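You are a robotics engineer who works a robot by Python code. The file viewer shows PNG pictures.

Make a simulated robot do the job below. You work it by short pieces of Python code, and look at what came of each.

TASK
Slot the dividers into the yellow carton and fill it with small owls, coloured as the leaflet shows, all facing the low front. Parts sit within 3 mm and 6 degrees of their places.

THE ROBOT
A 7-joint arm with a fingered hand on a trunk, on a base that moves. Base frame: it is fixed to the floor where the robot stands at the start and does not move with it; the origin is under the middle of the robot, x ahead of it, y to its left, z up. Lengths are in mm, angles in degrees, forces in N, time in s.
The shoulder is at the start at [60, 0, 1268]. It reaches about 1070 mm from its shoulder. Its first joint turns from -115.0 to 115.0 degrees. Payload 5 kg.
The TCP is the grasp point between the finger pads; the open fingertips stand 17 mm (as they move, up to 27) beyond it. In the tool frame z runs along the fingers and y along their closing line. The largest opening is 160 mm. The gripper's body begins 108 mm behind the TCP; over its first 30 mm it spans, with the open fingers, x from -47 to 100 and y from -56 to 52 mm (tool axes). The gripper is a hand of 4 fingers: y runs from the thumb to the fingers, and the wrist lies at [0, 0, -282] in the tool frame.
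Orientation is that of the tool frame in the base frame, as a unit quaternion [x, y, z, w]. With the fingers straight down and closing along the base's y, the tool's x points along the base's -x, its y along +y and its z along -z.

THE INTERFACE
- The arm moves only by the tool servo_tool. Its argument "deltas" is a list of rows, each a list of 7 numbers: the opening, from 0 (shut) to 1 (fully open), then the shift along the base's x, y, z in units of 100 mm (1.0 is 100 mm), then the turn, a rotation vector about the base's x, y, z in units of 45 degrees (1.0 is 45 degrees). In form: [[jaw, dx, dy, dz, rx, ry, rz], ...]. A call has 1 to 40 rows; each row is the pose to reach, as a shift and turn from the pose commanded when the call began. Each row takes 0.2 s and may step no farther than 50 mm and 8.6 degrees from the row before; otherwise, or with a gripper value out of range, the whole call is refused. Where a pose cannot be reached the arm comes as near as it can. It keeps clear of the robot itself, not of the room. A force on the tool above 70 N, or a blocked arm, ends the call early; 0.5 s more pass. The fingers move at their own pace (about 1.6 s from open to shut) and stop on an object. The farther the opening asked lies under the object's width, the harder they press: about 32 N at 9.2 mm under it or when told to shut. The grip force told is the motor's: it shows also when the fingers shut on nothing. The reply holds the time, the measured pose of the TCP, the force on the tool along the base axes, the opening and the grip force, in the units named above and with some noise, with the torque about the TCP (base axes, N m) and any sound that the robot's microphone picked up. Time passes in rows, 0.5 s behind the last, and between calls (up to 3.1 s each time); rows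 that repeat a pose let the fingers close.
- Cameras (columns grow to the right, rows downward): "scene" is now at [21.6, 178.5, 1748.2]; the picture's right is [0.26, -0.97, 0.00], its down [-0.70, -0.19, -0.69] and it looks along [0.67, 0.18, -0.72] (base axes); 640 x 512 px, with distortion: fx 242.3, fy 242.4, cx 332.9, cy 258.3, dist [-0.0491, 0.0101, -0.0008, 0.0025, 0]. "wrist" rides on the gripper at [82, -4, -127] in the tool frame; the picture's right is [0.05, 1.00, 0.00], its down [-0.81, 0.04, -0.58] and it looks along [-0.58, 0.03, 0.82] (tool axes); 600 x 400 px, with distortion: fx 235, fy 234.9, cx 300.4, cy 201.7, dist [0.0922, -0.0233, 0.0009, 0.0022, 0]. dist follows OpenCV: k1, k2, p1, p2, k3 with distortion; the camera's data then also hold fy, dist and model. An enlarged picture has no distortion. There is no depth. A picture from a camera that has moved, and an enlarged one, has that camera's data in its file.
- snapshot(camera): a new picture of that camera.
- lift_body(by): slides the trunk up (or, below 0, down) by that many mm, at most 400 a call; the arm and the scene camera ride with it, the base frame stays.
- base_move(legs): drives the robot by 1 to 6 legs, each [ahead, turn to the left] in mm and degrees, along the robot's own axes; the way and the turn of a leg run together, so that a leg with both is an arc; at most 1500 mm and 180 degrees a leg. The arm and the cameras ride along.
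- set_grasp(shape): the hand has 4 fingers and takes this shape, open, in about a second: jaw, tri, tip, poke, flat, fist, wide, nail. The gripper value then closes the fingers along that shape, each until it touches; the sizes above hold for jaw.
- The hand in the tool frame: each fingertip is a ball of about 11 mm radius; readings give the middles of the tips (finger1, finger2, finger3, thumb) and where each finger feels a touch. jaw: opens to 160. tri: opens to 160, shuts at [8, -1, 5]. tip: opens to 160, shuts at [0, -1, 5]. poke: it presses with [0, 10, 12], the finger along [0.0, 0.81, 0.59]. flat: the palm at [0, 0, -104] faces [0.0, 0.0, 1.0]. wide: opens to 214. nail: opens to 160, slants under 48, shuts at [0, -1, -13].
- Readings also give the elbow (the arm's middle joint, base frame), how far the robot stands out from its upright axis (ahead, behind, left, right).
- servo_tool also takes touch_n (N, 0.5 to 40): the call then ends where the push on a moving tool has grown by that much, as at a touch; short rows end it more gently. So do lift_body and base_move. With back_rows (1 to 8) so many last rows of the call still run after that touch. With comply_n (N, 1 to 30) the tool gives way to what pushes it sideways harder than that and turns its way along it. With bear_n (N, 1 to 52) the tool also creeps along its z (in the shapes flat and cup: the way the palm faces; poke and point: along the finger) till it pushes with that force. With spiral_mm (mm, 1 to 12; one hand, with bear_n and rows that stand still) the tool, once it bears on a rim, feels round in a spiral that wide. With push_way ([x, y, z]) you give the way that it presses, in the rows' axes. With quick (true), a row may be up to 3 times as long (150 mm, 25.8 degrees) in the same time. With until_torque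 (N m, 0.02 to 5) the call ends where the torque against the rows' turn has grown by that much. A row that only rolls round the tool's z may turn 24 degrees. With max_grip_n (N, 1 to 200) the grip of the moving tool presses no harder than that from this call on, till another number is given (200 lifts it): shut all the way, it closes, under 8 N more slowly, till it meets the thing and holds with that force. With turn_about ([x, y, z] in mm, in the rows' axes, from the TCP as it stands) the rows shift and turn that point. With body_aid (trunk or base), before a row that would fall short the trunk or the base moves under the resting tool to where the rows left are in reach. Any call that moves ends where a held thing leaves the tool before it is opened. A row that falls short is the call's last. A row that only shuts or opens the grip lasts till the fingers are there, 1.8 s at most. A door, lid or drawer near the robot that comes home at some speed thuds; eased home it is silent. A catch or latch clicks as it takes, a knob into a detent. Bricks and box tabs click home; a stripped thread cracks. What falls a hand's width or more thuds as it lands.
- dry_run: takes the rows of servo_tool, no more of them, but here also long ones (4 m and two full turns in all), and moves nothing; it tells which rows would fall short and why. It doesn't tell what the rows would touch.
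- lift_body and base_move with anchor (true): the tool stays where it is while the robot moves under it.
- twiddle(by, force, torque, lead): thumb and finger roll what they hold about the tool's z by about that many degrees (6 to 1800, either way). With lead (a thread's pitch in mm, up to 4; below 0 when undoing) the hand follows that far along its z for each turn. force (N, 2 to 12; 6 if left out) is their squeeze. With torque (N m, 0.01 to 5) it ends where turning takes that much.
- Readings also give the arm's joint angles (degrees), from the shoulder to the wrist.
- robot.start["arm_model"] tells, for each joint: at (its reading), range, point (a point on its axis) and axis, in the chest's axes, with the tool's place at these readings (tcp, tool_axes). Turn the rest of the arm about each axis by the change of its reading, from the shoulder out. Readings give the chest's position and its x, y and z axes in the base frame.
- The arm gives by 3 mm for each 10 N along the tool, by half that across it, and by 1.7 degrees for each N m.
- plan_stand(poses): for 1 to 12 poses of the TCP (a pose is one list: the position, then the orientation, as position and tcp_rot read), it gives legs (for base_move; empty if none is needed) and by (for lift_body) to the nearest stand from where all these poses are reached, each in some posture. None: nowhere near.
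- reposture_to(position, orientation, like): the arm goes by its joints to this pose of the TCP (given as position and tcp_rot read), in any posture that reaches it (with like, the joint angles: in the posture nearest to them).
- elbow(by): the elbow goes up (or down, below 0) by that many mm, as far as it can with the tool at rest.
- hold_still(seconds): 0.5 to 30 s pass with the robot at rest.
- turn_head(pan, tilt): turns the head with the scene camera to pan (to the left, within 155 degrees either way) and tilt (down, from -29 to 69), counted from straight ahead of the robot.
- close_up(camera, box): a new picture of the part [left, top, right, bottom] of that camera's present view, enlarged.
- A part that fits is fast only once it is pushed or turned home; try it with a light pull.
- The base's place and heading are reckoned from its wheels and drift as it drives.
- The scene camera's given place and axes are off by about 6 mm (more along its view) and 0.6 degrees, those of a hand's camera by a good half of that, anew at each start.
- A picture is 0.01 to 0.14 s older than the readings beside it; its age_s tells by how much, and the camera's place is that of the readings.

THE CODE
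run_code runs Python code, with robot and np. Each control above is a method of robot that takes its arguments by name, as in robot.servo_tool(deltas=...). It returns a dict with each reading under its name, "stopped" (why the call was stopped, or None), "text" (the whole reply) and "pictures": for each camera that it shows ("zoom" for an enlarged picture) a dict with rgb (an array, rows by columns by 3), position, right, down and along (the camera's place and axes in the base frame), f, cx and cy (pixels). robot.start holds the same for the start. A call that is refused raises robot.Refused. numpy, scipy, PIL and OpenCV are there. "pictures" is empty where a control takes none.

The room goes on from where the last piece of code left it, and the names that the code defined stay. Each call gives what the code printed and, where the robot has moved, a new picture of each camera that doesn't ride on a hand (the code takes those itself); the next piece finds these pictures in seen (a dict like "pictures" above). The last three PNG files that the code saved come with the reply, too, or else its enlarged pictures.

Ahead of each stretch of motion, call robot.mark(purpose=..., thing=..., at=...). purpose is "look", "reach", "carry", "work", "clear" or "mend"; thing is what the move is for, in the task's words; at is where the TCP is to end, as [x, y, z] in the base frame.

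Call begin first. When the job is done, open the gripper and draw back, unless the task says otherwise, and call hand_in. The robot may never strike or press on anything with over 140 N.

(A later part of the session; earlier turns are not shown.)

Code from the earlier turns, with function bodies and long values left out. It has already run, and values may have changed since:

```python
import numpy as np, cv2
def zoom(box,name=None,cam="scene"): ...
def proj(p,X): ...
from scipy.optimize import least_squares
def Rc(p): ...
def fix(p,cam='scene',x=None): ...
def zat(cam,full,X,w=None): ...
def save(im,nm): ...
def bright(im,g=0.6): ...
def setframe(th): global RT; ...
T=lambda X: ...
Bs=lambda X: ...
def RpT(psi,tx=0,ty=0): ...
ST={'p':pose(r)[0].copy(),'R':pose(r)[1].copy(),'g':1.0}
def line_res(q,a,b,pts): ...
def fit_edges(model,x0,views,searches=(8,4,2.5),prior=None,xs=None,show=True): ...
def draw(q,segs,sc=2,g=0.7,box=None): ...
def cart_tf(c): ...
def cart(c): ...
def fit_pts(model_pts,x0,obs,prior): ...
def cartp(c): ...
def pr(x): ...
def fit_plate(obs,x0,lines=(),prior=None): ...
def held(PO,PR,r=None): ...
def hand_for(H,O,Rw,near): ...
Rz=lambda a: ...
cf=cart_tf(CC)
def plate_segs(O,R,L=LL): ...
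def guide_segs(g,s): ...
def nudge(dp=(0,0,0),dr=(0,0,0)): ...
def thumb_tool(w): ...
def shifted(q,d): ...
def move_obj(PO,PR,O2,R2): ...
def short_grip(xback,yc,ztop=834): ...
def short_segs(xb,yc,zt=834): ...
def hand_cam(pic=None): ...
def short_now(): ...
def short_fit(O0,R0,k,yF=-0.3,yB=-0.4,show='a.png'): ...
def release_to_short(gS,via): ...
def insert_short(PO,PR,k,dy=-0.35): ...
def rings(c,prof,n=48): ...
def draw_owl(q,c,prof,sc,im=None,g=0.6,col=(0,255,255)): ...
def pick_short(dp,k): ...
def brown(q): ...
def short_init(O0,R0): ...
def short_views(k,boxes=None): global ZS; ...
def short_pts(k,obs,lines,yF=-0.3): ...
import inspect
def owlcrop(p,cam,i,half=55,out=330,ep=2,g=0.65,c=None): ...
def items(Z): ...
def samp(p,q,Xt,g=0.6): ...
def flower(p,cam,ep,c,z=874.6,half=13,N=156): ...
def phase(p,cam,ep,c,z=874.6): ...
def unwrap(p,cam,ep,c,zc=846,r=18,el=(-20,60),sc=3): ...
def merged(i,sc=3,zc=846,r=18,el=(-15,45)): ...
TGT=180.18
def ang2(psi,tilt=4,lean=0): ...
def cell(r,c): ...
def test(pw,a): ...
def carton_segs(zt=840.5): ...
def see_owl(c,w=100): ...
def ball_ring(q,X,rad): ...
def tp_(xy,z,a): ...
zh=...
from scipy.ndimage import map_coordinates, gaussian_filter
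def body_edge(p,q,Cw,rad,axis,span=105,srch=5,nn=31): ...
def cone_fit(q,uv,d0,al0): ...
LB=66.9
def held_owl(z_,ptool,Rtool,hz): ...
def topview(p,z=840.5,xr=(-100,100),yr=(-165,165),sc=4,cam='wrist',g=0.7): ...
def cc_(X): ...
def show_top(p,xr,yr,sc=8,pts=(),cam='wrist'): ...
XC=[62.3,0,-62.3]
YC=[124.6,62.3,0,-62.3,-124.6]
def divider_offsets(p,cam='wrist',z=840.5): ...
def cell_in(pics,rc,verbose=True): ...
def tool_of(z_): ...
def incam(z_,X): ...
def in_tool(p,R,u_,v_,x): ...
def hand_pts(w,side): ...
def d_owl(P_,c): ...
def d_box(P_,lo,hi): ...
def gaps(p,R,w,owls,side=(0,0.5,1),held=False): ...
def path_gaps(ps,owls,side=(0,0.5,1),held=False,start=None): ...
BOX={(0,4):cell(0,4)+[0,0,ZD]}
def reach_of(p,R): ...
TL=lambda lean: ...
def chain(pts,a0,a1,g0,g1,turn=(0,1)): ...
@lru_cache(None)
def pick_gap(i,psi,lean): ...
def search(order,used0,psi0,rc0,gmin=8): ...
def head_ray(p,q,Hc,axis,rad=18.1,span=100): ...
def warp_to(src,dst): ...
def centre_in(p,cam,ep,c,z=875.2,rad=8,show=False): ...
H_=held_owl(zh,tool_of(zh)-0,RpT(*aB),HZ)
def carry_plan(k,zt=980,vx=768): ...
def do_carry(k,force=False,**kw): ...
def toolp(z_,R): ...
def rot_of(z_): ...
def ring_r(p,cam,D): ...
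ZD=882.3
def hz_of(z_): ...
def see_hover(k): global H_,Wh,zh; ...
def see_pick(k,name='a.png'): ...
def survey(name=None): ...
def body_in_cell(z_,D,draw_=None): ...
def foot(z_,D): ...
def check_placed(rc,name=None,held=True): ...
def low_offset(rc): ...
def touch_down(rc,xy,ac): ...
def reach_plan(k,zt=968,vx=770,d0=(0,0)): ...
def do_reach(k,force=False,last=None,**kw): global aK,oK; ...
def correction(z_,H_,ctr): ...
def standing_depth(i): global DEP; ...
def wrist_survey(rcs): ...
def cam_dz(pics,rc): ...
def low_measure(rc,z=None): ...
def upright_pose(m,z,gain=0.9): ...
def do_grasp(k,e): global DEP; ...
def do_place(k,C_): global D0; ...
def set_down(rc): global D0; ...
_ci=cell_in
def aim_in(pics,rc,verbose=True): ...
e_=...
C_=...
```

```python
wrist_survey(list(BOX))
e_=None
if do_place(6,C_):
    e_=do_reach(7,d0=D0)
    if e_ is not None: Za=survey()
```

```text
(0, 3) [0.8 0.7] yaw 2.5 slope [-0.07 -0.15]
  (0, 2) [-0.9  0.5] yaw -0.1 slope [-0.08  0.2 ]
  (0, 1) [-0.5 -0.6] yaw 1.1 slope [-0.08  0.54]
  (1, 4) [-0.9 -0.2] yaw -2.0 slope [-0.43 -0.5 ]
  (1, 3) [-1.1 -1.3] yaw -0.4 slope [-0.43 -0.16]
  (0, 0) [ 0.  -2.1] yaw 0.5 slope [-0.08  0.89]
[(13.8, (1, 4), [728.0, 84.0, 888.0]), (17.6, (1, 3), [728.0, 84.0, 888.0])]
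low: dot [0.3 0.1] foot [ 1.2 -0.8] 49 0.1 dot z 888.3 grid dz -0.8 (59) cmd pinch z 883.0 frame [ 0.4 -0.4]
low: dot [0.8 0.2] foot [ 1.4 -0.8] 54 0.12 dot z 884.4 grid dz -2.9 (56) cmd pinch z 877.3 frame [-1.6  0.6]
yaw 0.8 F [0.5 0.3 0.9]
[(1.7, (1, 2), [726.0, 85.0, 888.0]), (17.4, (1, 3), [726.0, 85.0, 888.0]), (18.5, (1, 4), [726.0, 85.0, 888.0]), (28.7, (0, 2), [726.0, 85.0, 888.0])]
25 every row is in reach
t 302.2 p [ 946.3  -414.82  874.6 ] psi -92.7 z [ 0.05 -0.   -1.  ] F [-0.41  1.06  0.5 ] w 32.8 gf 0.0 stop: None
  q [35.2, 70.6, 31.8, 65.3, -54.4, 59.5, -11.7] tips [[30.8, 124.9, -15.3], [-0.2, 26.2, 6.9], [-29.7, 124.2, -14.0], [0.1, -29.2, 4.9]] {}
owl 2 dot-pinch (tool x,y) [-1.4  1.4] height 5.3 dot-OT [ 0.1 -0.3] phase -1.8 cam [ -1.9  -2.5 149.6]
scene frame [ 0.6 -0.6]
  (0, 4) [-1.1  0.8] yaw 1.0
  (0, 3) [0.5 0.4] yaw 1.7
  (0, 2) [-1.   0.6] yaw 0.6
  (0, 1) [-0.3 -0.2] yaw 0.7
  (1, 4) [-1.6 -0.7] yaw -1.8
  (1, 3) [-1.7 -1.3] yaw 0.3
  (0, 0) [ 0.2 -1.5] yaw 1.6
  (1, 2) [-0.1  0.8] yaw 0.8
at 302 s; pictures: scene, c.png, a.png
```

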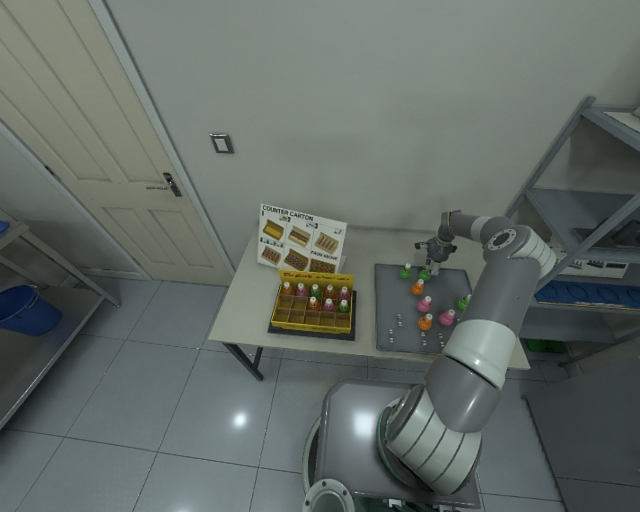

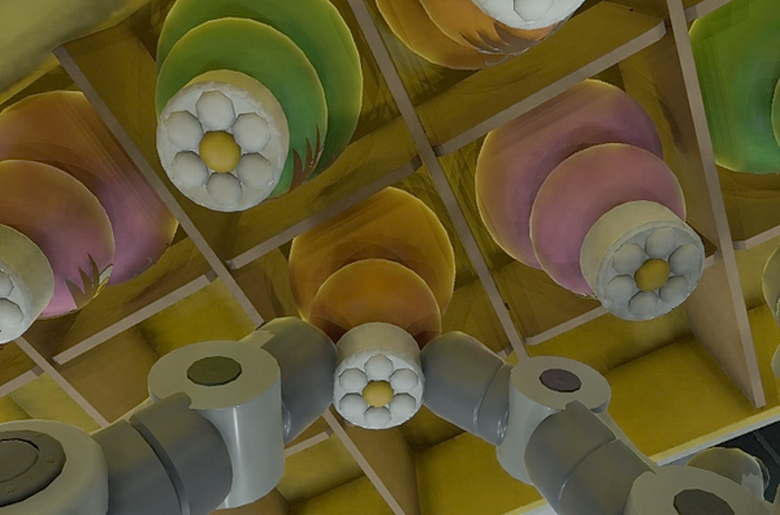

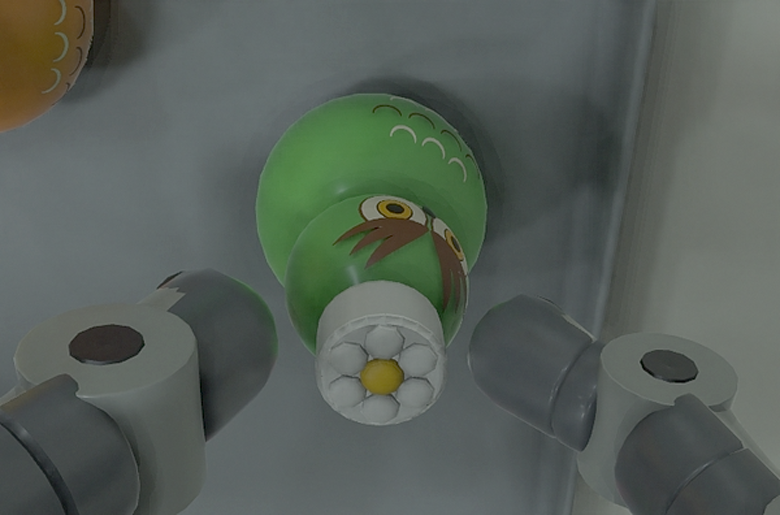

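```python
C_=None
if do_grasp(7,e_): C_=do_carry(7,vx=750)
```

```text
depth: by height 149.6, by uprightness 149.8 [ 0.3  -0.54]
t 303.5 p [ 946.27 -415.27  873.6 ] psi -92.7 z [ 0.05 -0.   -1.  ] F [-0.07 -0.31 -0.4 ] w 20.0 gf 11.8 stop: None
  q [35.1, 70.6, 31.8, 65.3, -54.4, 59.5, -11.6] tips [[30.2, 114.4, -5.0], [0.3, 19.0, 5.8], [-29.9, 112.8, -5.4], [-0.1, -20.6, 4.0]] {'mean force': [0.01, 0.1, -0.01], 'touch': [None, [0.0, 11.5, 5.2], None, [0.1, -11.0, 3.5]]}
held
[(13.1, (1, 2), [732.0, 82.0, 987.0]), (13.6, (1, 3), [737.0, 24.0, 988.0]), (14.5, (1, 4), [743.0, -35.0, 988.0]), (20.6, (0, 1), [726.0, 146.0, 939.0])]
23 every row is in reach
t 308.5 p [722.55 145.21 937.9 ] psi 29.9 z [-0.03  0.05 -1.  ] F [ 0.17 -0.69 -1.  ] w 20.0 gf 11.4 stop: None
  q [1.4, 59.2, 51.7, 99.7, -71.5, 58.5, -60.8] tips [[30.3, 95.3, 4.0], [-0.1, 19.1, 4.7], [-30.1, 93.9, 4.4], [-0.1, -20.6, 4.0]] {'touch': [None, [0.4, 11.1, 4.7], None, [0.1, -11.1, 4.4]]}
  axis 0 {np.float64(-31.15): (0.5, 19), np.float64(31.15): (0.8, 2)}
  axis 1 {np.float64(-31.15): (-1.55, 2), np.float64(31.15): (-0.95, 18), np.float64(93.45): (-0.3, 12)}
R 26.33 res 0.11 n 31 yaw -1.4 lean [1.3 0.1] B-cell [-1.8  1.7] frame [ 0.5 -0.6] dot cam [ -2.9  -1.4 149.7]
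  turn [ 0.  -1.   1.4] shift [ 0.6 -1.7 -0. ]
at 309 s; pictures: scene, b.png
```

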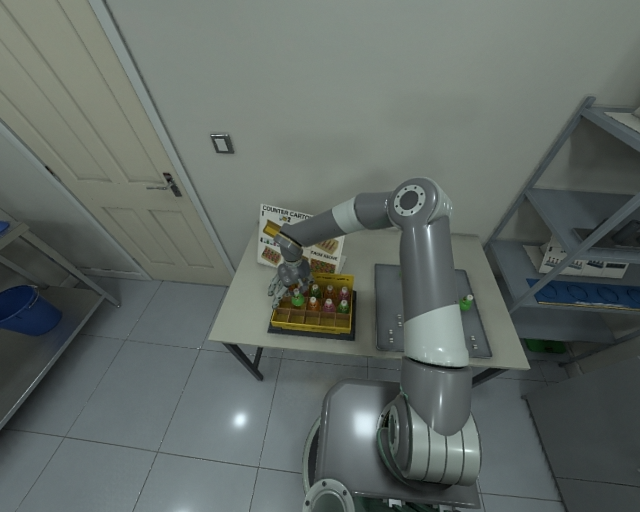

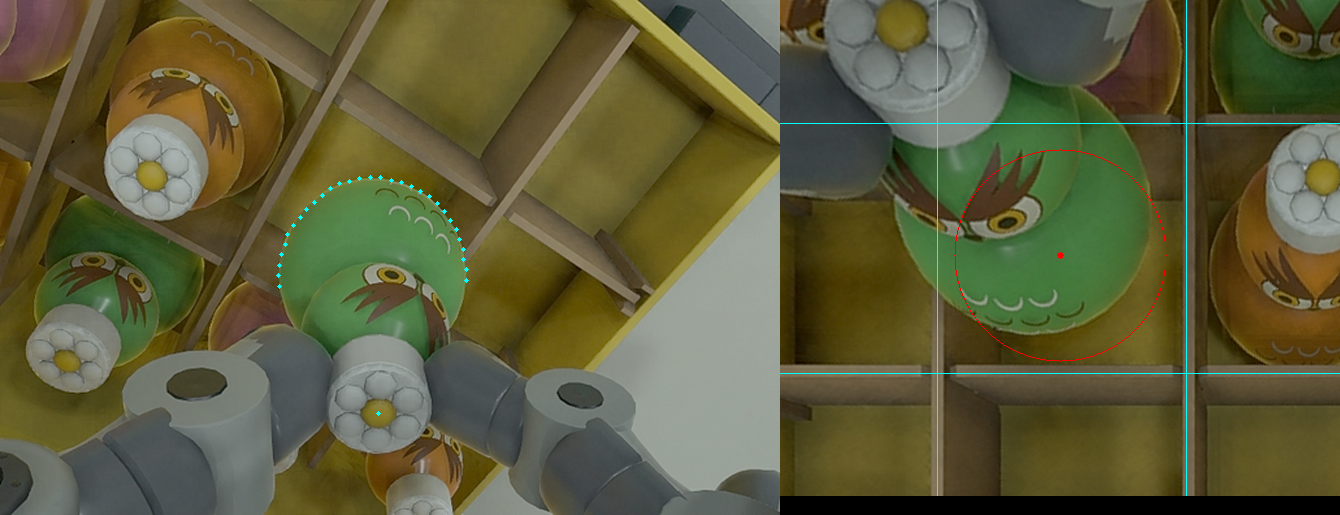

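```python
e_=None
if do_place(7,C_):
    e_=do_reach(8,d0=D0)
    if e_ is not None: Za=survey()
```

```text
[(17.5, (1, 2), [726.0, 144.0, 888.0]), (29.9, (0, 1), [726.0, 144.0, 888.0])]
low: dot [2.1 0.2] foot [ 2.2 -0.2] 47 0.1 dot z 888.1 grid dz -1.1 (56) cmd pinch z 883.0 frame [ 1.4 -0.4]
low: dot [-0.   0.1] foot [-0.1 -0.4] 35 0.11 dot z 881.8 grid dz -0.8 (44) cmd pinch z 877.8 frame [1.  0.8]
yaw 0.4 F [ 0.3 -0.2 -0.1]
[(1.9, (1, 1), [724.0, 144.0, 889.0]), (13.4, (1, 2), [724.0, 144.0, 889.0]), (31.2, (0, 1), [724.0, 144.0, 889.0]), (31.6, (0, 2), [724.0, 144.0, 889.0])]
22 every row is in reach
t 317.1 p [ 777.65 -384.69  873.4 ] psi 27.7 z [-0.03  0.04 -1.  ] F [0.02 0.22 0.2 ] w 33.2 gf 0.0 stop: None
  q [55.3, 62.5, 44.5, 100.7, -71.4, 52.9, -112.8] tips [[29.2, 123.3, -15.1], [0.0, 27.2, 5.2], [-29.5, 125.1, -14.6], [-0.1, -29.7, 3.7]] {}
owl 9 dot-pinch (tool x,y) [-1.  -1.9] height 5.4 dot-OT [1.6 0.2] phase 0.0 cam [ -5.   -2.6 149.1]
scene frame [ 0.5 -0.5]
  (0, 4) [-1.   0.8] yaw 0.8
  (0, 3) [0.6 0.4] yaw 1.4
  (0, 2) [-0.8  0.6] yaw -0.1
  (0, 1) [-0.3 -0.3] yaw 0.8
  (1, 4) [-1.5 -0.7] yaw -2.3
  (1, 3) [-1.6 -1.5] yaw -0.0
  (0, 0) [ 0.2 -1.4] yaw 0.8
  (1, 2) [0.1 0.9] yaw 0.7
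  (1, 1) [ 0.1 -1.6] yaw -1.3
at 317 s; pictures: scene, c.png, a.png
```

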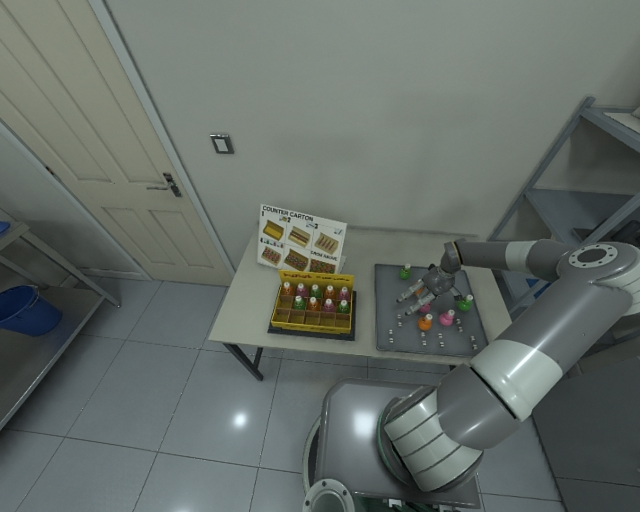

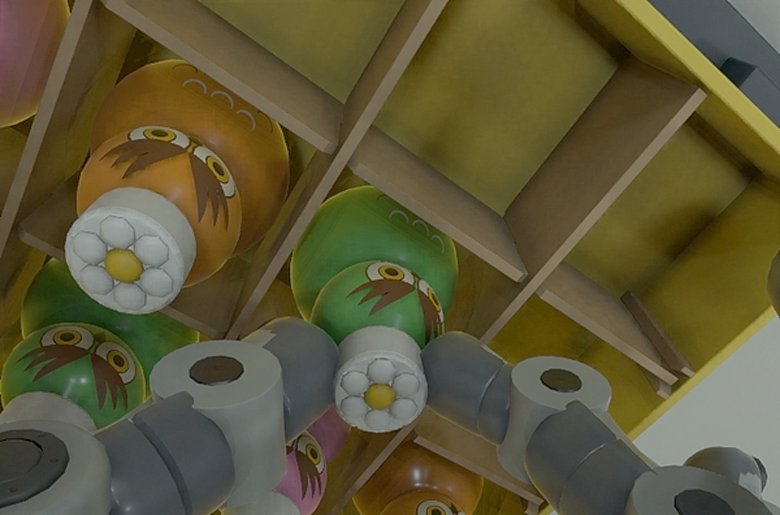

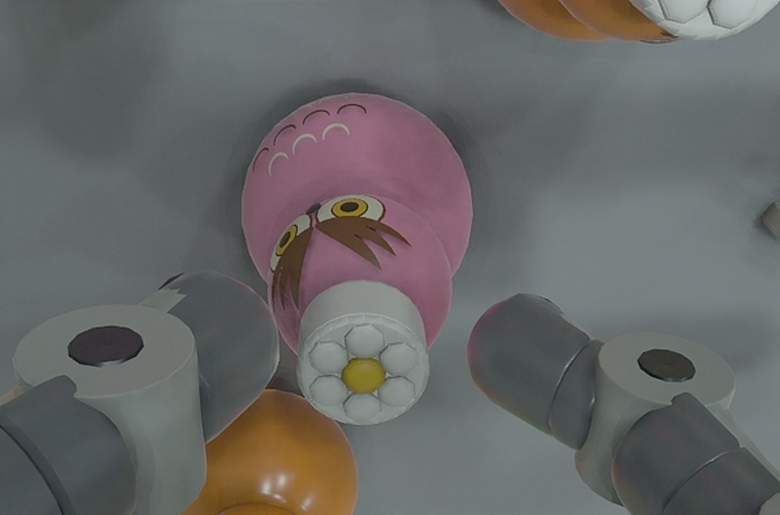

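```python
def aim_in(pics,rc,verbose=True):
    c,off=_ci(pics,rc,verbose);R=RpT(ST['a'][0]);return c+1.1*R[:,0]-0.2*R[:,1],off
C_=None
if do_grasp(8,e_): C_=do_carry(8,vx=750)
```

```text
depth: by height 149.1, by uprightness 150.4 [ 0.41 -0.44]
shift [ 1.2 -1.5  0. ]
t 318.5 p [ 779.31 -386.4   875.  ] psi 27.7 z [-0.03  0.04 -1.  ] F [-0.07 -0.31 -0.5 ] w 19.6 gf 12.2 stop: None
  q [55.2, 62.7, 44.5, 100.2, -71.3, 53.1, -113.3] tips [[29.9, 112.7, -4.4], [0.0, 18.1, 5.6], [-29.8, 113.2, -4.9], [-0.1, -22.7, 3.4]] {'touch': [None, [0.0, 10.5, 5.5], None, [0.4, -13.0, 4.2]]}
held
[(13.0, (1, 1), [730.0, 146.0, 987.0]), (13.4, (1, 2), [735.0, 86.0, 988.0]), (13.9, (1, 3), [739.0, 26.0, 988.0]), (14.9, (1, 4), [744.0, -34.0, 988.0])]
22 every row is in reach
t 323.5 p [724.09 209.02 937.6 ] psi -29.8 z [ 0.03  0.04 -1.  ] F [-0.5   0.53  0.  ] w 19.6 gf 12.3 stop: None
  q [-11.5, 57.2, 43.2, 93.1, -64.3, 55.3, 0.3] tips [[29.8, 99.4, 3.5], [0.0, 18.1, 5.6], [-30.5, 99.4, 3.5], [-0.4, -21.9, 2.4]] {'touch': [None, [-0.4, 9.8, 5.4], None, [-1.1, -11.0, 4.5]]}
  axis 0 {np.float64(-31.15): (1.2, 11)}
  axis 1 {np.float64(31.15): (-1.3, 4), np.float64(93.45): (-0.4, 10)}
R 26.77 res 0.06 n 31 yaw 1.1 lean [ 0.5 -0.7] B-cell [-0.5  0.1] frame [ 1.2 -0.8] dot cam [ -4.   -2.4 149.8]
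  turn [-0.6 -0.3 -1.1] shift [ 0.2  0.6 -0. ]
at 323 s; pictures: scene, b.png
```

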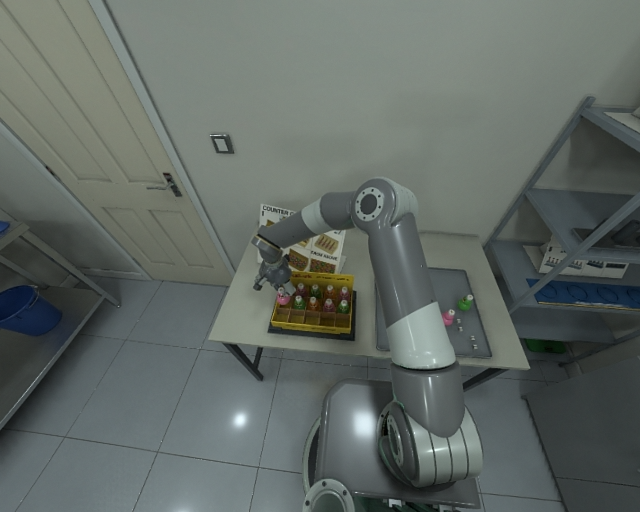

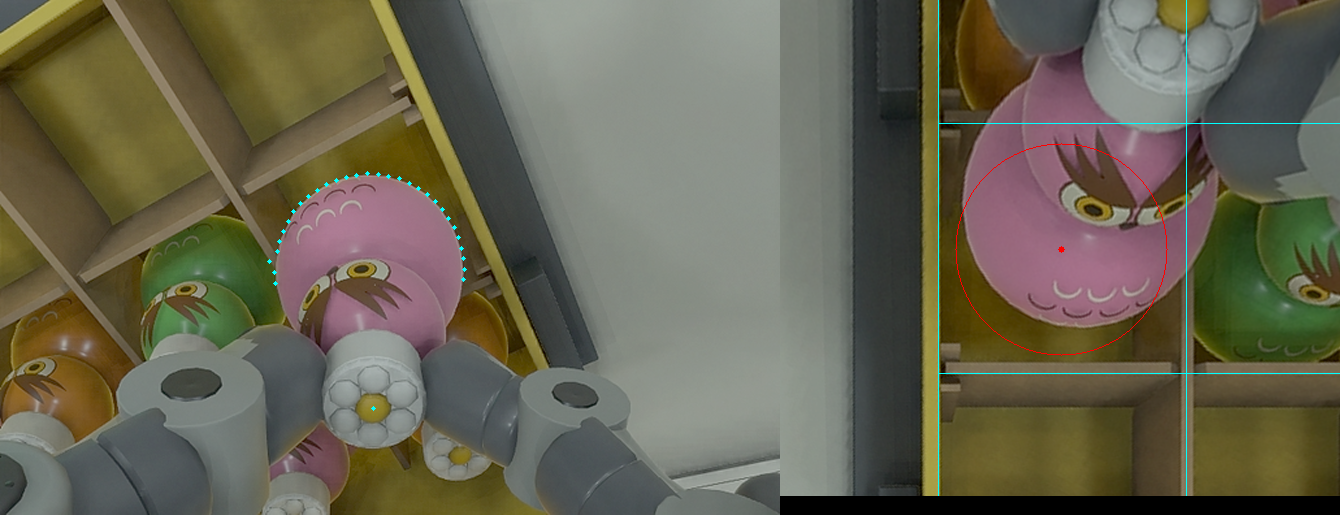

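```python
def grid_fit(pics,rc):
    E=np.vstack([e for e in (divider_offsets(p) for p in pics) if len(e)]);cc=cc_(T(fix(pics[0],'wrist')['position']));hh=cc[2]-840.5;c=np.array([XC[rc[0]],YC[rc[1]]])
    A=np.zeros((len(E),4));ax=E[:,0].astype(int);A[np.arange(len(E)),ax]=1
    A[:,2]=(E[:,1]-c[ax])/hh;A[:,3]=np.where(ax==0,-(E[:,2]-c[1]),E[:,2]-c[0])/100
    wt=1/np.sqrt(1+(np.hypot(E[:,1]-c[ax],E[:,2]-c[1-ax])/90)**2)
    x=least_squares(lambda x:np.r_[wt*(A@x-E[:,3]),0.25*(x[2]-1.0),1.0*x[3]],np.zeros(4),loss='soft_l1',f_scale=0.3).x
    return x[:2],x[2],(c-cc[:2])/hh
def aim_in(pics,rc,verbose=True):
    off,s_,r_=grid_fit(pics,rc);off=off-(s_-0.6)*r_;R=RpT(ST['a'][0])
    return cf(XC[rc[0]]+off[0],YC[rc[1]]+off[1],0)+0.9*R[:,0]-0.2*R[:,1],off
C_=see_hover(8)
e_=None
if do_place(8,C_):
    e_=do_reach(9,d0=D0)
    if e_ is not None: Za=survey()
```

```text
R 26.77 res 0.06 n 31 yaw 1.1 lean [ 0.5 -0.7] B-cell [-0.3 -0.9] frame [0.9 0.2] dot cam [ -4.   -2.5 149.8]
  turn [-0.6 -0.2 -1.1] shift [ 0.1  1.5 -0. ]
[(20.2, (1, 1), [725.0, 210.0, 888.0]), (20.5, 'header', [725.0, 210.0, 893.0])]
low: dot [-0.1  0.7] foot [-0.1  0.8] 41 0.09 dot z 887.2 grid dz -1.7 (16) cmd pinch z 883.0 frame [-0.6  0.3]
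low: dot [ 1.1 -0.5] foot [ 1.1 -0.2] 53 0.14 dot z 884.8 grid dz -1.6 (13) cmd pinch z 879.2 frame [-0.5 -1.6]
yaw 0.8 F [-0.5 -0.3  0.4]
[(3.3, (1, 0), [725.0, 209.0, 890.0]), (16.5, (1, 1), [725.0, 209.0, 890.0]), (20.9, 'header', [725.0, 209.0, 890.0]), (27.9, 6, [697.0, -378.0, 875.0])]
23 every row is in reach
t 332.0 p [ 698.41 -378.72  874.1 ] psi -80.7 z [ 0.05  0.   -1.  ] F [ 0.15 -0.33  0.1 ] w 34.3 gf 0.0 stop: None
  q [47.6, 47.3, 26.3, 119.6, -59.2, 25.4, 5.0] tips [[30.0, 123.5, -15.2], [0.2, 27.2, 5.8], [-29.8, 124.4, -14.9], [0.0, -30.3, 3.2]] {}
owl 14 dot-pinch (tool x,y) [-1.   0.3] height 4.5 dot-OT [ 0.7 -1.3] phase 1.4 cam [ -3.   -3.2 150. ]
scene frame [ 0.4 -0.4]
  (0, 4) [-0.9  0.8] yaw 0.9
  (0, 3) [0.8 0.4] yaw 1.8
  (0, 2) [-0.8  0.5] yaw -0.2
  (0, 1) [-0.3 -0.3] yaw 1.6
  (1, 4) [-1.4 -0.8] yaw -1.5
  (1, 3) [-1.5 -1.6] yaw -0.1
  (0, 0) [ 0.3 -1.5] yaw 1.1
  (1, 2) [0.2 0.9] yaw 1.1
  (1, 1) [ 0.1 -1.6] yaw -1.3
  (1, 0) [-1.   0.3] yaw 0.9
at 332 s; pictures: scene, b.png, c.png, a.png
```

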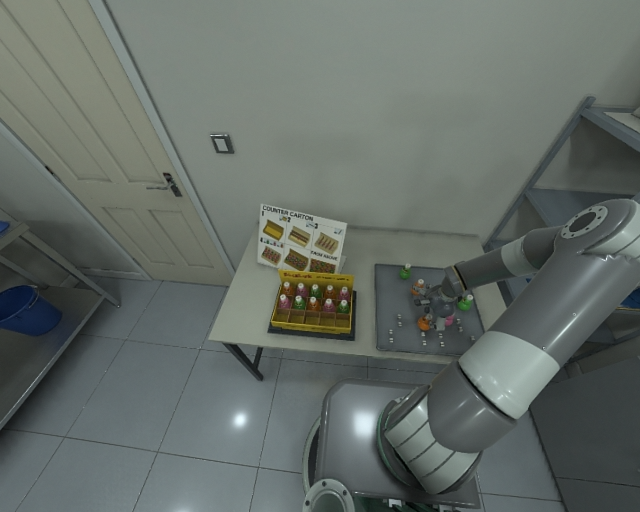

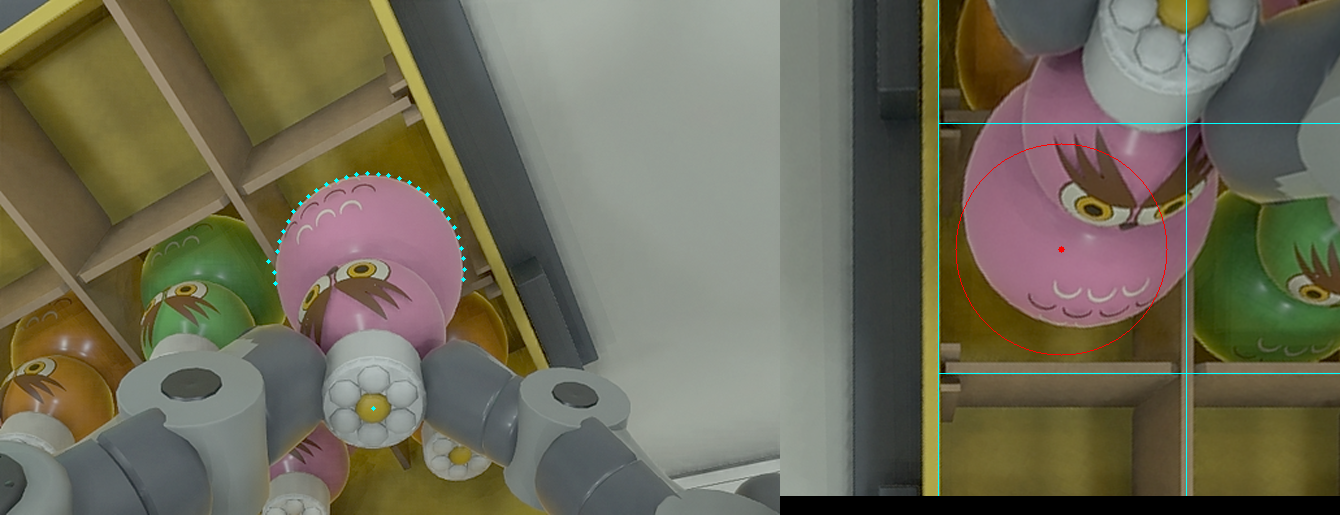

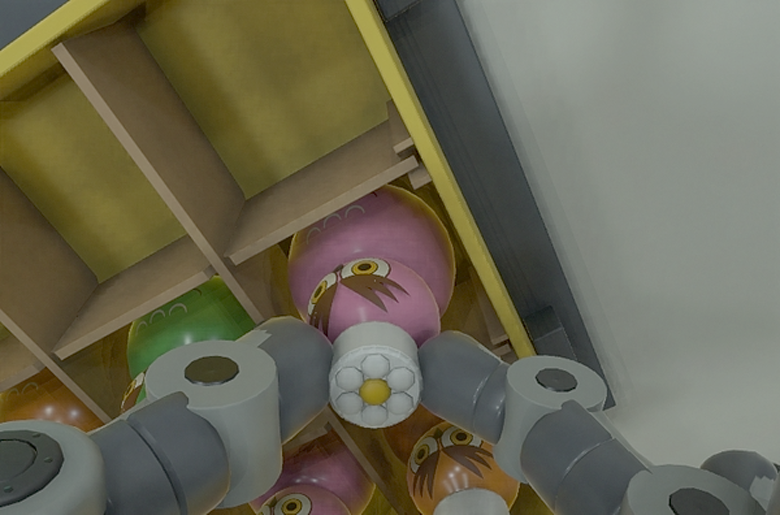

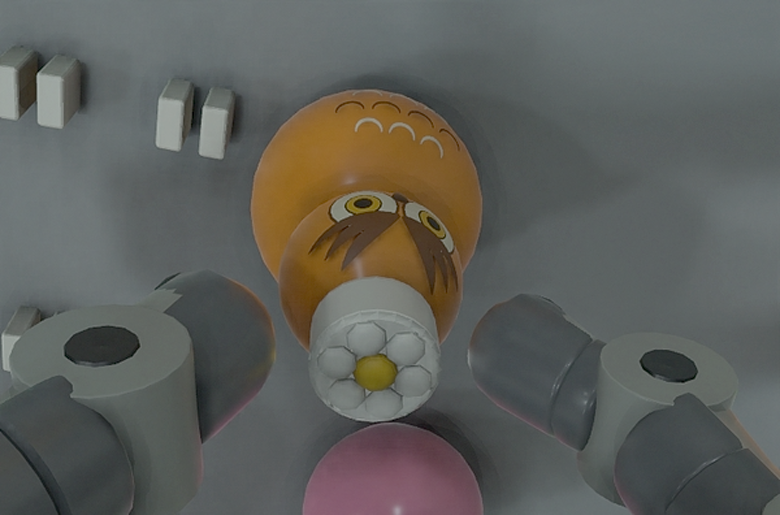

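```python
C_=None
if do_grasp(9,e_): C_=do_carry(9)
```

```text
depth: by height 150.0, by uprightness 149.2 [ 0.2  -0.67]
t 333.5 p [ 698.08 -378.87  874.4 ] psi -80.6 z [ 0.05  0.01 -1.  ] F [ 0.6  -0.36 -0.1 ] w 19.5 gf 12.0 stop: None
  q [47.5, 47.2, 26.2, 119.7, -59.2, 25.3, 5.2] tips [[29.3, 109.4, -3.0], [0.0, 17.9, 6.9], [-29.5, 109.5, -3.9], [0.0, -21.4, 2.6]] {'mean force': [0.11, -0.05, 0.23], 'touch': [None, [0.1, 10.1, 4.9], None, [-0.1, -12.8, 3.4]]}
held
[(20.6, (1, 4), [664.0, -41.0, 939.0]), (32.5, 6, [697.0, -378.0, 883.0]), (44.2, 10, [697.0, -378.0, 883.0]), (45.5, (1, 3), [664.0, -41.0, 939.0])]
19 every row is in reach
t 337.8 p [661.53 -40.87 937.8 ] psi 14.8 z [-0.01  0.05 -1.  ] F [ 0.84 -0.16 -0.2 ] w 19.4 gf 12.0 stop: None
  q [25.1, 46.5, 51.0, 127.3, -72.7, 41.9, -43.9] tips [[30.1, 98.6, 2.5], [0.0, 17.9, 6.9], [-30.6, 95.6, 3.9], [0.0, -21.4, 2.6]] {'touch': [None, [-0.4, 10.3, 5.3], None, [0.1, -11.9, 4.8]]}
R 26.57 res 0.11 n 31 yaw 1.0 lean [ 0.9 -0.3] B-cell [-1.4  0.8] frame [ 0.4 -0.4] dot cam [ -3.8  -2.9 149.6]
  turn [-0.4 -0.6 -1. ] shift [ 0.7 -0.3 -0. ]
at 338 s; pictures: scene, b.png
```

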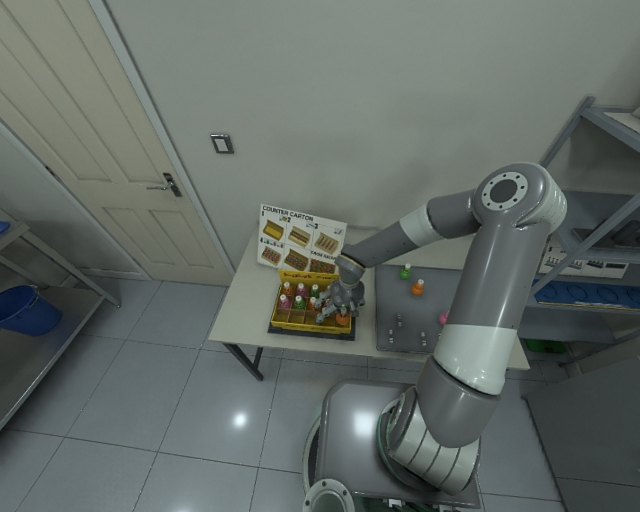

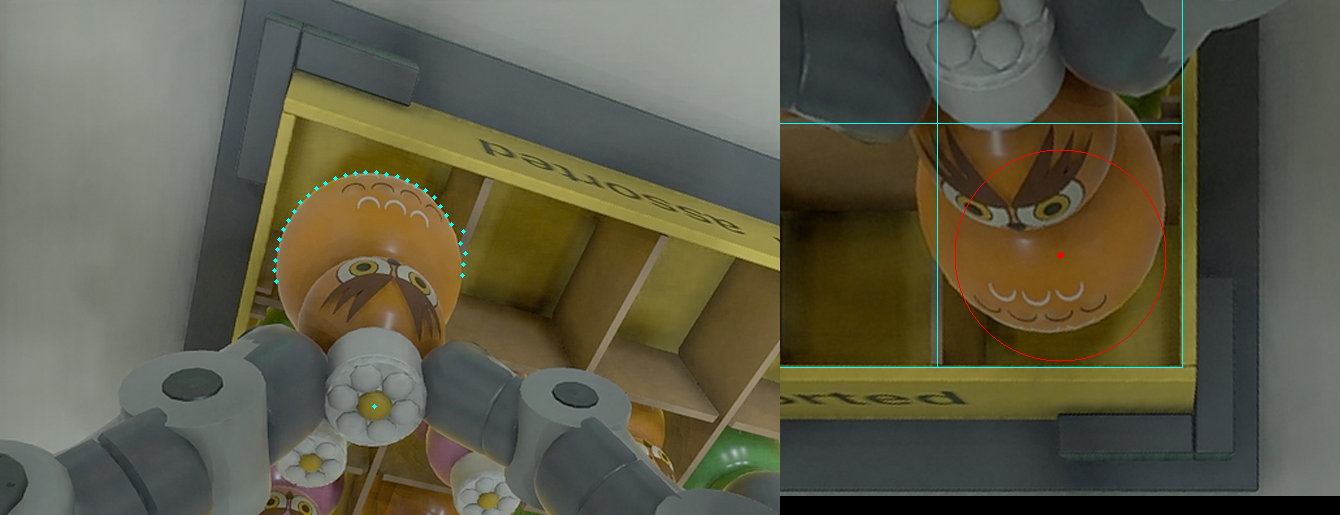

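```python
_do=divider_offsets
def front_offsets(p,cam='wrist'):
    q=fix(p,cam);o=cf(0,0,843);ex=cf(1,0,843)-o;ey=cf(0,1,843)-o;cc=cc_(T(q['position']));out=[]
    if cc[0]>-100: return np.zeros((0,4))
    im=gaussian_filter(p['rgb'].astype(np.float32),(0.7,0.7,0));t=np.arange(-4,4.01,0.1)
    for c0 in YC:
        for dl in (-18,-9,0,9,18):
            X=o+(-92.1+t)[:,None,None]*ex+(c0+dl+np.arange(-2,3.))[None,:,None]*ey;uv=proj(q,X.reshape(-1,3)@RT.T)
            if (uv<1).any() or (uv[:,0]>im.shape[1]-2).any() or (uv[:,1]>im.shape[0]-2).any(): continue
            v=np.stack([map_coordinates(im[...,k],[uv[:,1],uv[:,0]],order=1) for k in range(3)],-1).reshape(len(t),5,3).mean(1)
            f=v[:,:2].mean(1);g_=f[:-6]-f[6:];j=int(np.argmax(g_[9:-9]))+12;ci=v[j-10]
            if g_[j-3]>0.2*f[j-10] and ci[2]<0.55*ci[1] and abs(ci[0]-ci[1])<0.2*ci[1]: out.append((0,-92.1,c0+dl,t[j]))
    return np.array(out).reshape(-1,4)
def divider_offsets(p,cam='wrist',z=840.5): return np.vstack([_do(p,cam,z).reshape(-1,4),front_offsets(p,cam)])
zw=zoom([150,20,450,220],None,'wrist');_ci([zh,zw],(2,4))
E=divider_offsets(Za,'scene');print([(a_,L0,round(float(np.median(E[(E[:,0]==a_)&(E[:,1]==L0),3])),2),int(((E[:,0]==a_)&(E[:,1]==L0)).sum())) for a_,L0 in sorted({(float(e[0]),float(e[1])) for e in E})])
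C_=see_hover(9)
```

```text
axis 0 {np.float64(-92.1): (-0.2, 19)}
  axis 1 {np.float64(-93.45): (-0.25, 4), np.float64(-31.15): (-0.15, 8)}
[(0.0, -92.1, -0.4, 16), (0.0, -31.15, 0.4, 1), (1.0, -93.45, -0.8, 6), (1.0, -31.15, -0.7, 9), (1.0, 31.15, -0.35, 6), (1.0, 93.45, 0.1, 5)]
R 26.49 res 0.10 n 31 yaw 1.0 lean [ 0.9 -0.3] B-cell [-0.8  0.7] frame [-0.2 -0.5] dot cam [ -3.8  -2.9 149.6]
  turn [-0.4 -0.6 -1. ] shift [ 0.1 -0.3 -0. ]
at 338 s; pictures: b.png
```

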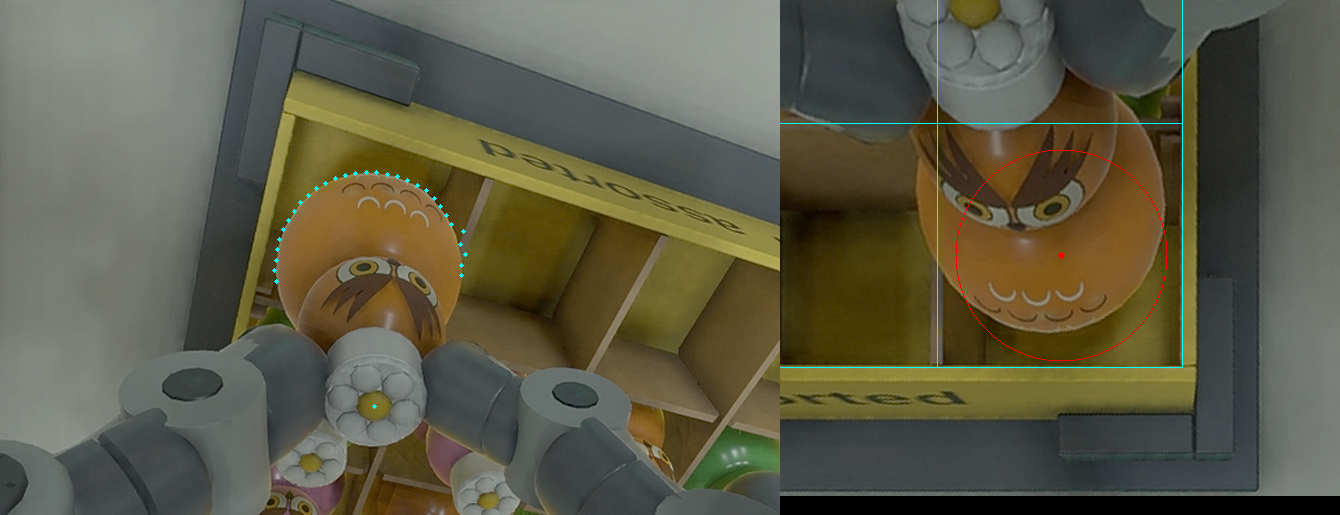

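```python
def survey(name=None):
    Sa=robot.snapshot(camera='scene')['pictures']['scene'];Za=zat('scene',Sa,Bs(cf(10,0,850)))
    E=divider_offsets(Za,'scene');ox=E[E[:,1]==-92.1,3];oy=E[E[:,0]==1]
    ox=np.median(ox)+0.5 if len(ox)>3 else 0.1;oy=np.median(oy[:,3]-0.004*oy[:,1]) if len(oy)>5 else -0.5
    print('scene frame',np.round([ox,oy],1));out=[]
    for rc in sorted(BOX):
        D=centre_in(Za,'scene',2,cell(*rc),z=ZD,rad=5)
        if D is not None: out.append('%s %s %.1f'%(rc,(cc_(D)[:2]-[XC[rc[0]],YC[rc[1]]*1.002]-[ox,oy]).round(1),((phase(Za,'scene',2,D,z=ZD-.6)[0]+30-TGT+30)%60-30)))
    for k in range(0,len(out),5): print(' | '.join(out[k:k+5]))
    if name: save(cv2.resize(bright(Za['rgb'],0.7),None,fx=2,fy=2,interpolation=cv2.INTER_CUBIC),name)
    return Za
e_=None
if do_place(9,C_):
    e_=do_reach(10,d0=D0)
    if e_ is not None: Za=survey()
```

```text
[(36.4, (1, 4), [664.0, -41.0, 888.0]), (39.5, (1, 2), [664.0, -41.0, 888.0])]
low: dot [2.  0.3] foot [3. 0.] 55 0.24 dot z 887.6 grid dz -1.6 (36) cmd pinch z 883.0 frame [0.7 0.2]
low: dot [-2.1 -0.1] foot [-0.1 -0.5] 52 0.35 dot z 884.3 grid dz -2.8 (37) cmd pinch z 878.8 frame [ 1.2 -0.4]
yaw 0.7 F [-0.1 -0.1 -0.1]
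CHECK PLACE
at 340 s; pictures: scene, c.png
```

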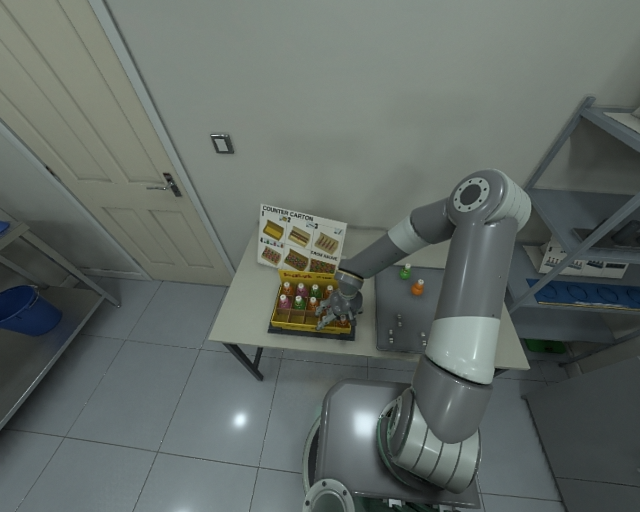

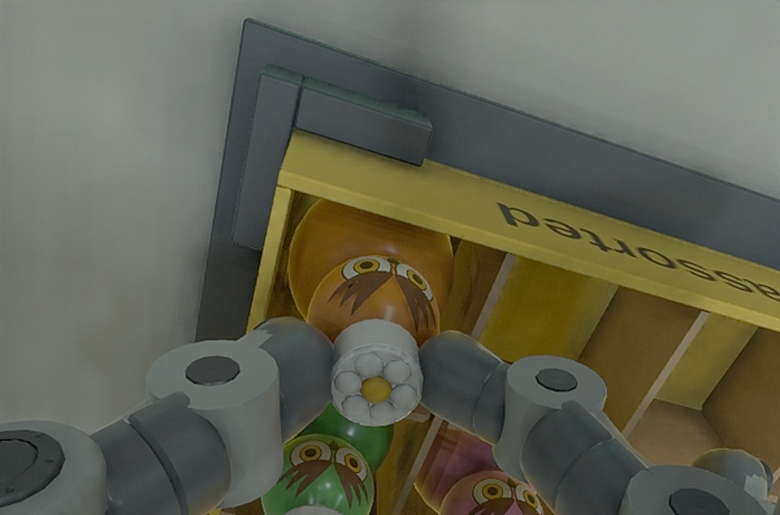

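```python
exec(inspect.getsource(body_in_cell).replace("abs(X[0]-XC[r0])<27.5","(-25.5 if r0==2 else -27)<X[0]-XC[r0]<27.5").replace("abs(X[1]-YC[c0])<28.3","(-27 if c0==4 else -28.3)<X[1]-YC[c0]<(27 if c0==0 else 28.3)"))
m=low_measure((2,4));im=cv2.resize(bright(m[0]['rgb'],0.6),None,fx=1.5,fy=1.5,interpolation=cv2.INTER_CUBIC);print(body_in_cell(m[0],m[1],im));save(im,'a.png')
zw=zoom([130,10,470,237],None,'wrist');_ci([m[0],zw],(2,4));print(grid_fit([m[0],zw],(2,4)),incam(m[0],m[1]),incam(zh,H_['D']),incam(zh,H_['B']),incam(m[0],body_in_cell(m[0],m[1])[0]))
print(m[1]-cell(2,4),tool_of(m[0]),ST['p'])
save(show_top(zw,(-110,-10),(-170,-20),sc=8,pts=[m[2]]),'b.png')
```

```text
low: dot [-2.2 -0.1] foot [-0.1 -0.2] 42 0.28 dot z 884.3 grid dz -2.6 (38) cmd pinch z 878.8 frame [ 1.3 -0.4]
(array([663.57, -41.49, 817.38]), 42, np.float64(0.2764369962144541), np.float64(-0.39663658244498834))
  axis 0 {np.float64(-92.1): (1.8, 20)}
  axis 1 {np.float64(-93.45): (0.4, 6), np.float64(-31.15): (1.5, 6)}
(array([2.23, 0.  ]), np.float64(2.4719632703130414), array([0.5 , 0.16])) [ -3.76  -2.93 149.57] [ -3.78  -2.92 149.57] [ -6.44 -42.51 203.43] [ -6.85 -41.07 204.47]
[ -1.76  -0.62 884.28] [660.83 -41.74 883.97] [660.91 -41.37 883.57]
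at 340 s; pictures: a.png, b.png
```

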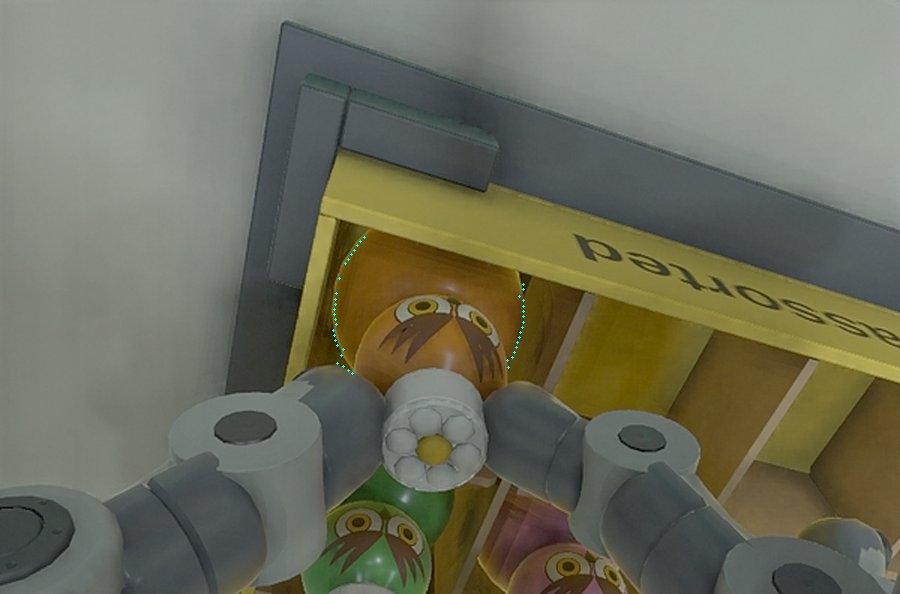

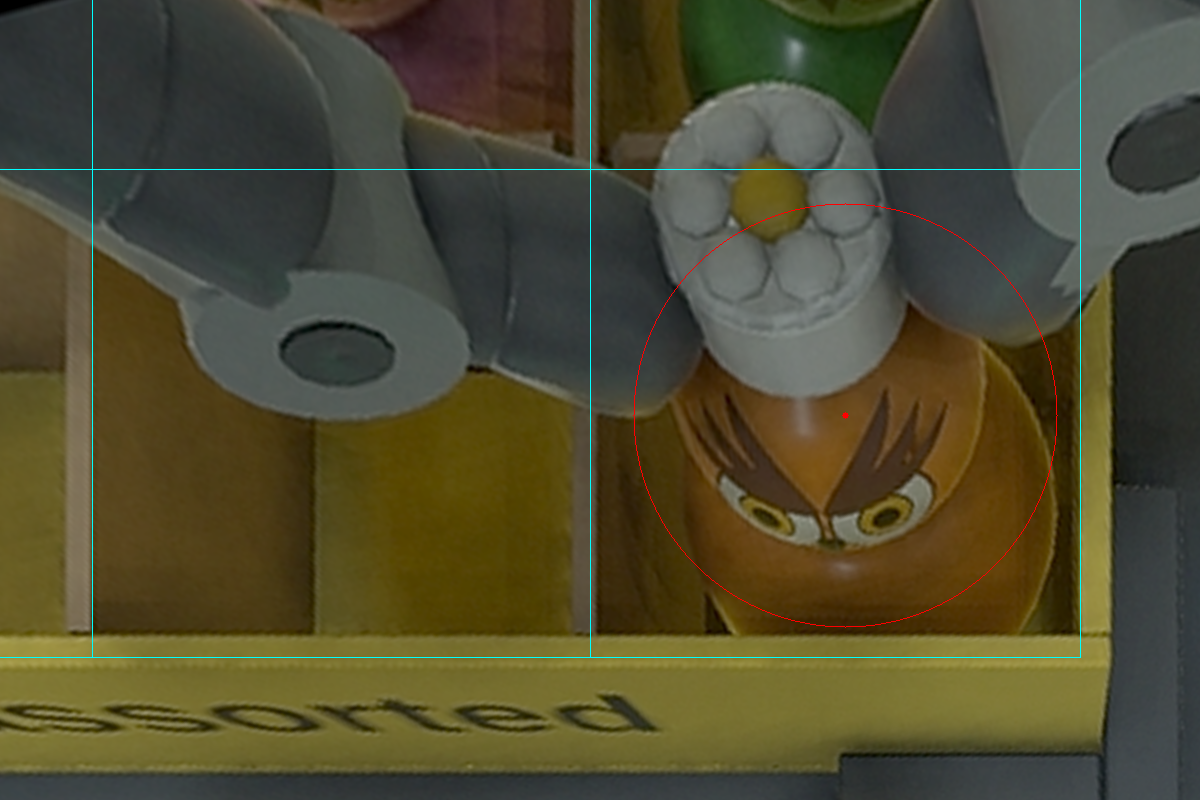

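```python
zn=zoom([200,60,400,233],None,'wrist')
A_=bright(zh['rgb'],0.6);B_=bright(zn['rgb'],0.6)
def patch_shift(A_,B_,c,hw=40):
    g1_=cv2.cvtColor(A_,cv2.COLOR_RGB2GRAY).astype(np.float32);g2_=cv2.cvtColor(B_,cv2.COLOR_RGB2GRAY).astype(np.float32)
    f=lambda g:cv2.GaussianBlur(g,(0,0),1)-cv2.GaussianBlur(g,(0,0),4)
    x,y=int(c[0]),int(c[1]);t=f(g1_)[y-20:y+20,x-hw:x+hw];s_=f(g2_)[y-28:y+28,x-hw-8:x+hw+8]
    r_=cv2.matchTemplate(s_,t,cv2.TM_CCOEFF_NORMED);r2=cv2.resize(r_,None,fx=8,fy=8,interpolation=cv2.INTER_CUBIC);j=np.unravel_index(np.argmax(r2),r2.shape)
    return np.array([(j[1]+.5)/8-.5-8,(j[0]+.5)/8-.5-8]),r2.max()
print(patch_shift(A_,B_,(298,218)),patch_shift(A_,B_,(288,312),30))
mix=np.dstack([cv2.cvtColor(A_,cv2.COLOR_RGB2GRAY),cv2.cvtColor(B_,cv2.COLOR_RGB2GRAY),cv2.cvtColor(B_,cv2.COLOR_RGB2GRAY)])
save(cv2.resize(np.hstack([A_[110:360,180:400],B_[110:360,180:400],mix[110:360,180:400]]),None,fx=2.5,fy=2.5,interpolation=cv2.INTER_CUBIC),'a.png')
q=fix(zn,'wrist');Bc=incam(zh,H_['B']);Dc=incam(zh,H_['D']);toT=lambda v:T(q['position']+Rc(q)@v)
Bn,Dn=toT(Bc),toT(Dc);print('dot',Dn-m[3],'foot',Bn+(Bn-Dn)*23/LB-m[3])
```

```text
(array([0.06, 0.19]), np.float32(0.9918628)) (array([-0.19,  0.19]), np.float32(0.9505952))
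dot [ -2.2   -0.16 884.29] foot [ -2.5   -0.44 794.39]
at 340 s; pictures: a.png
```

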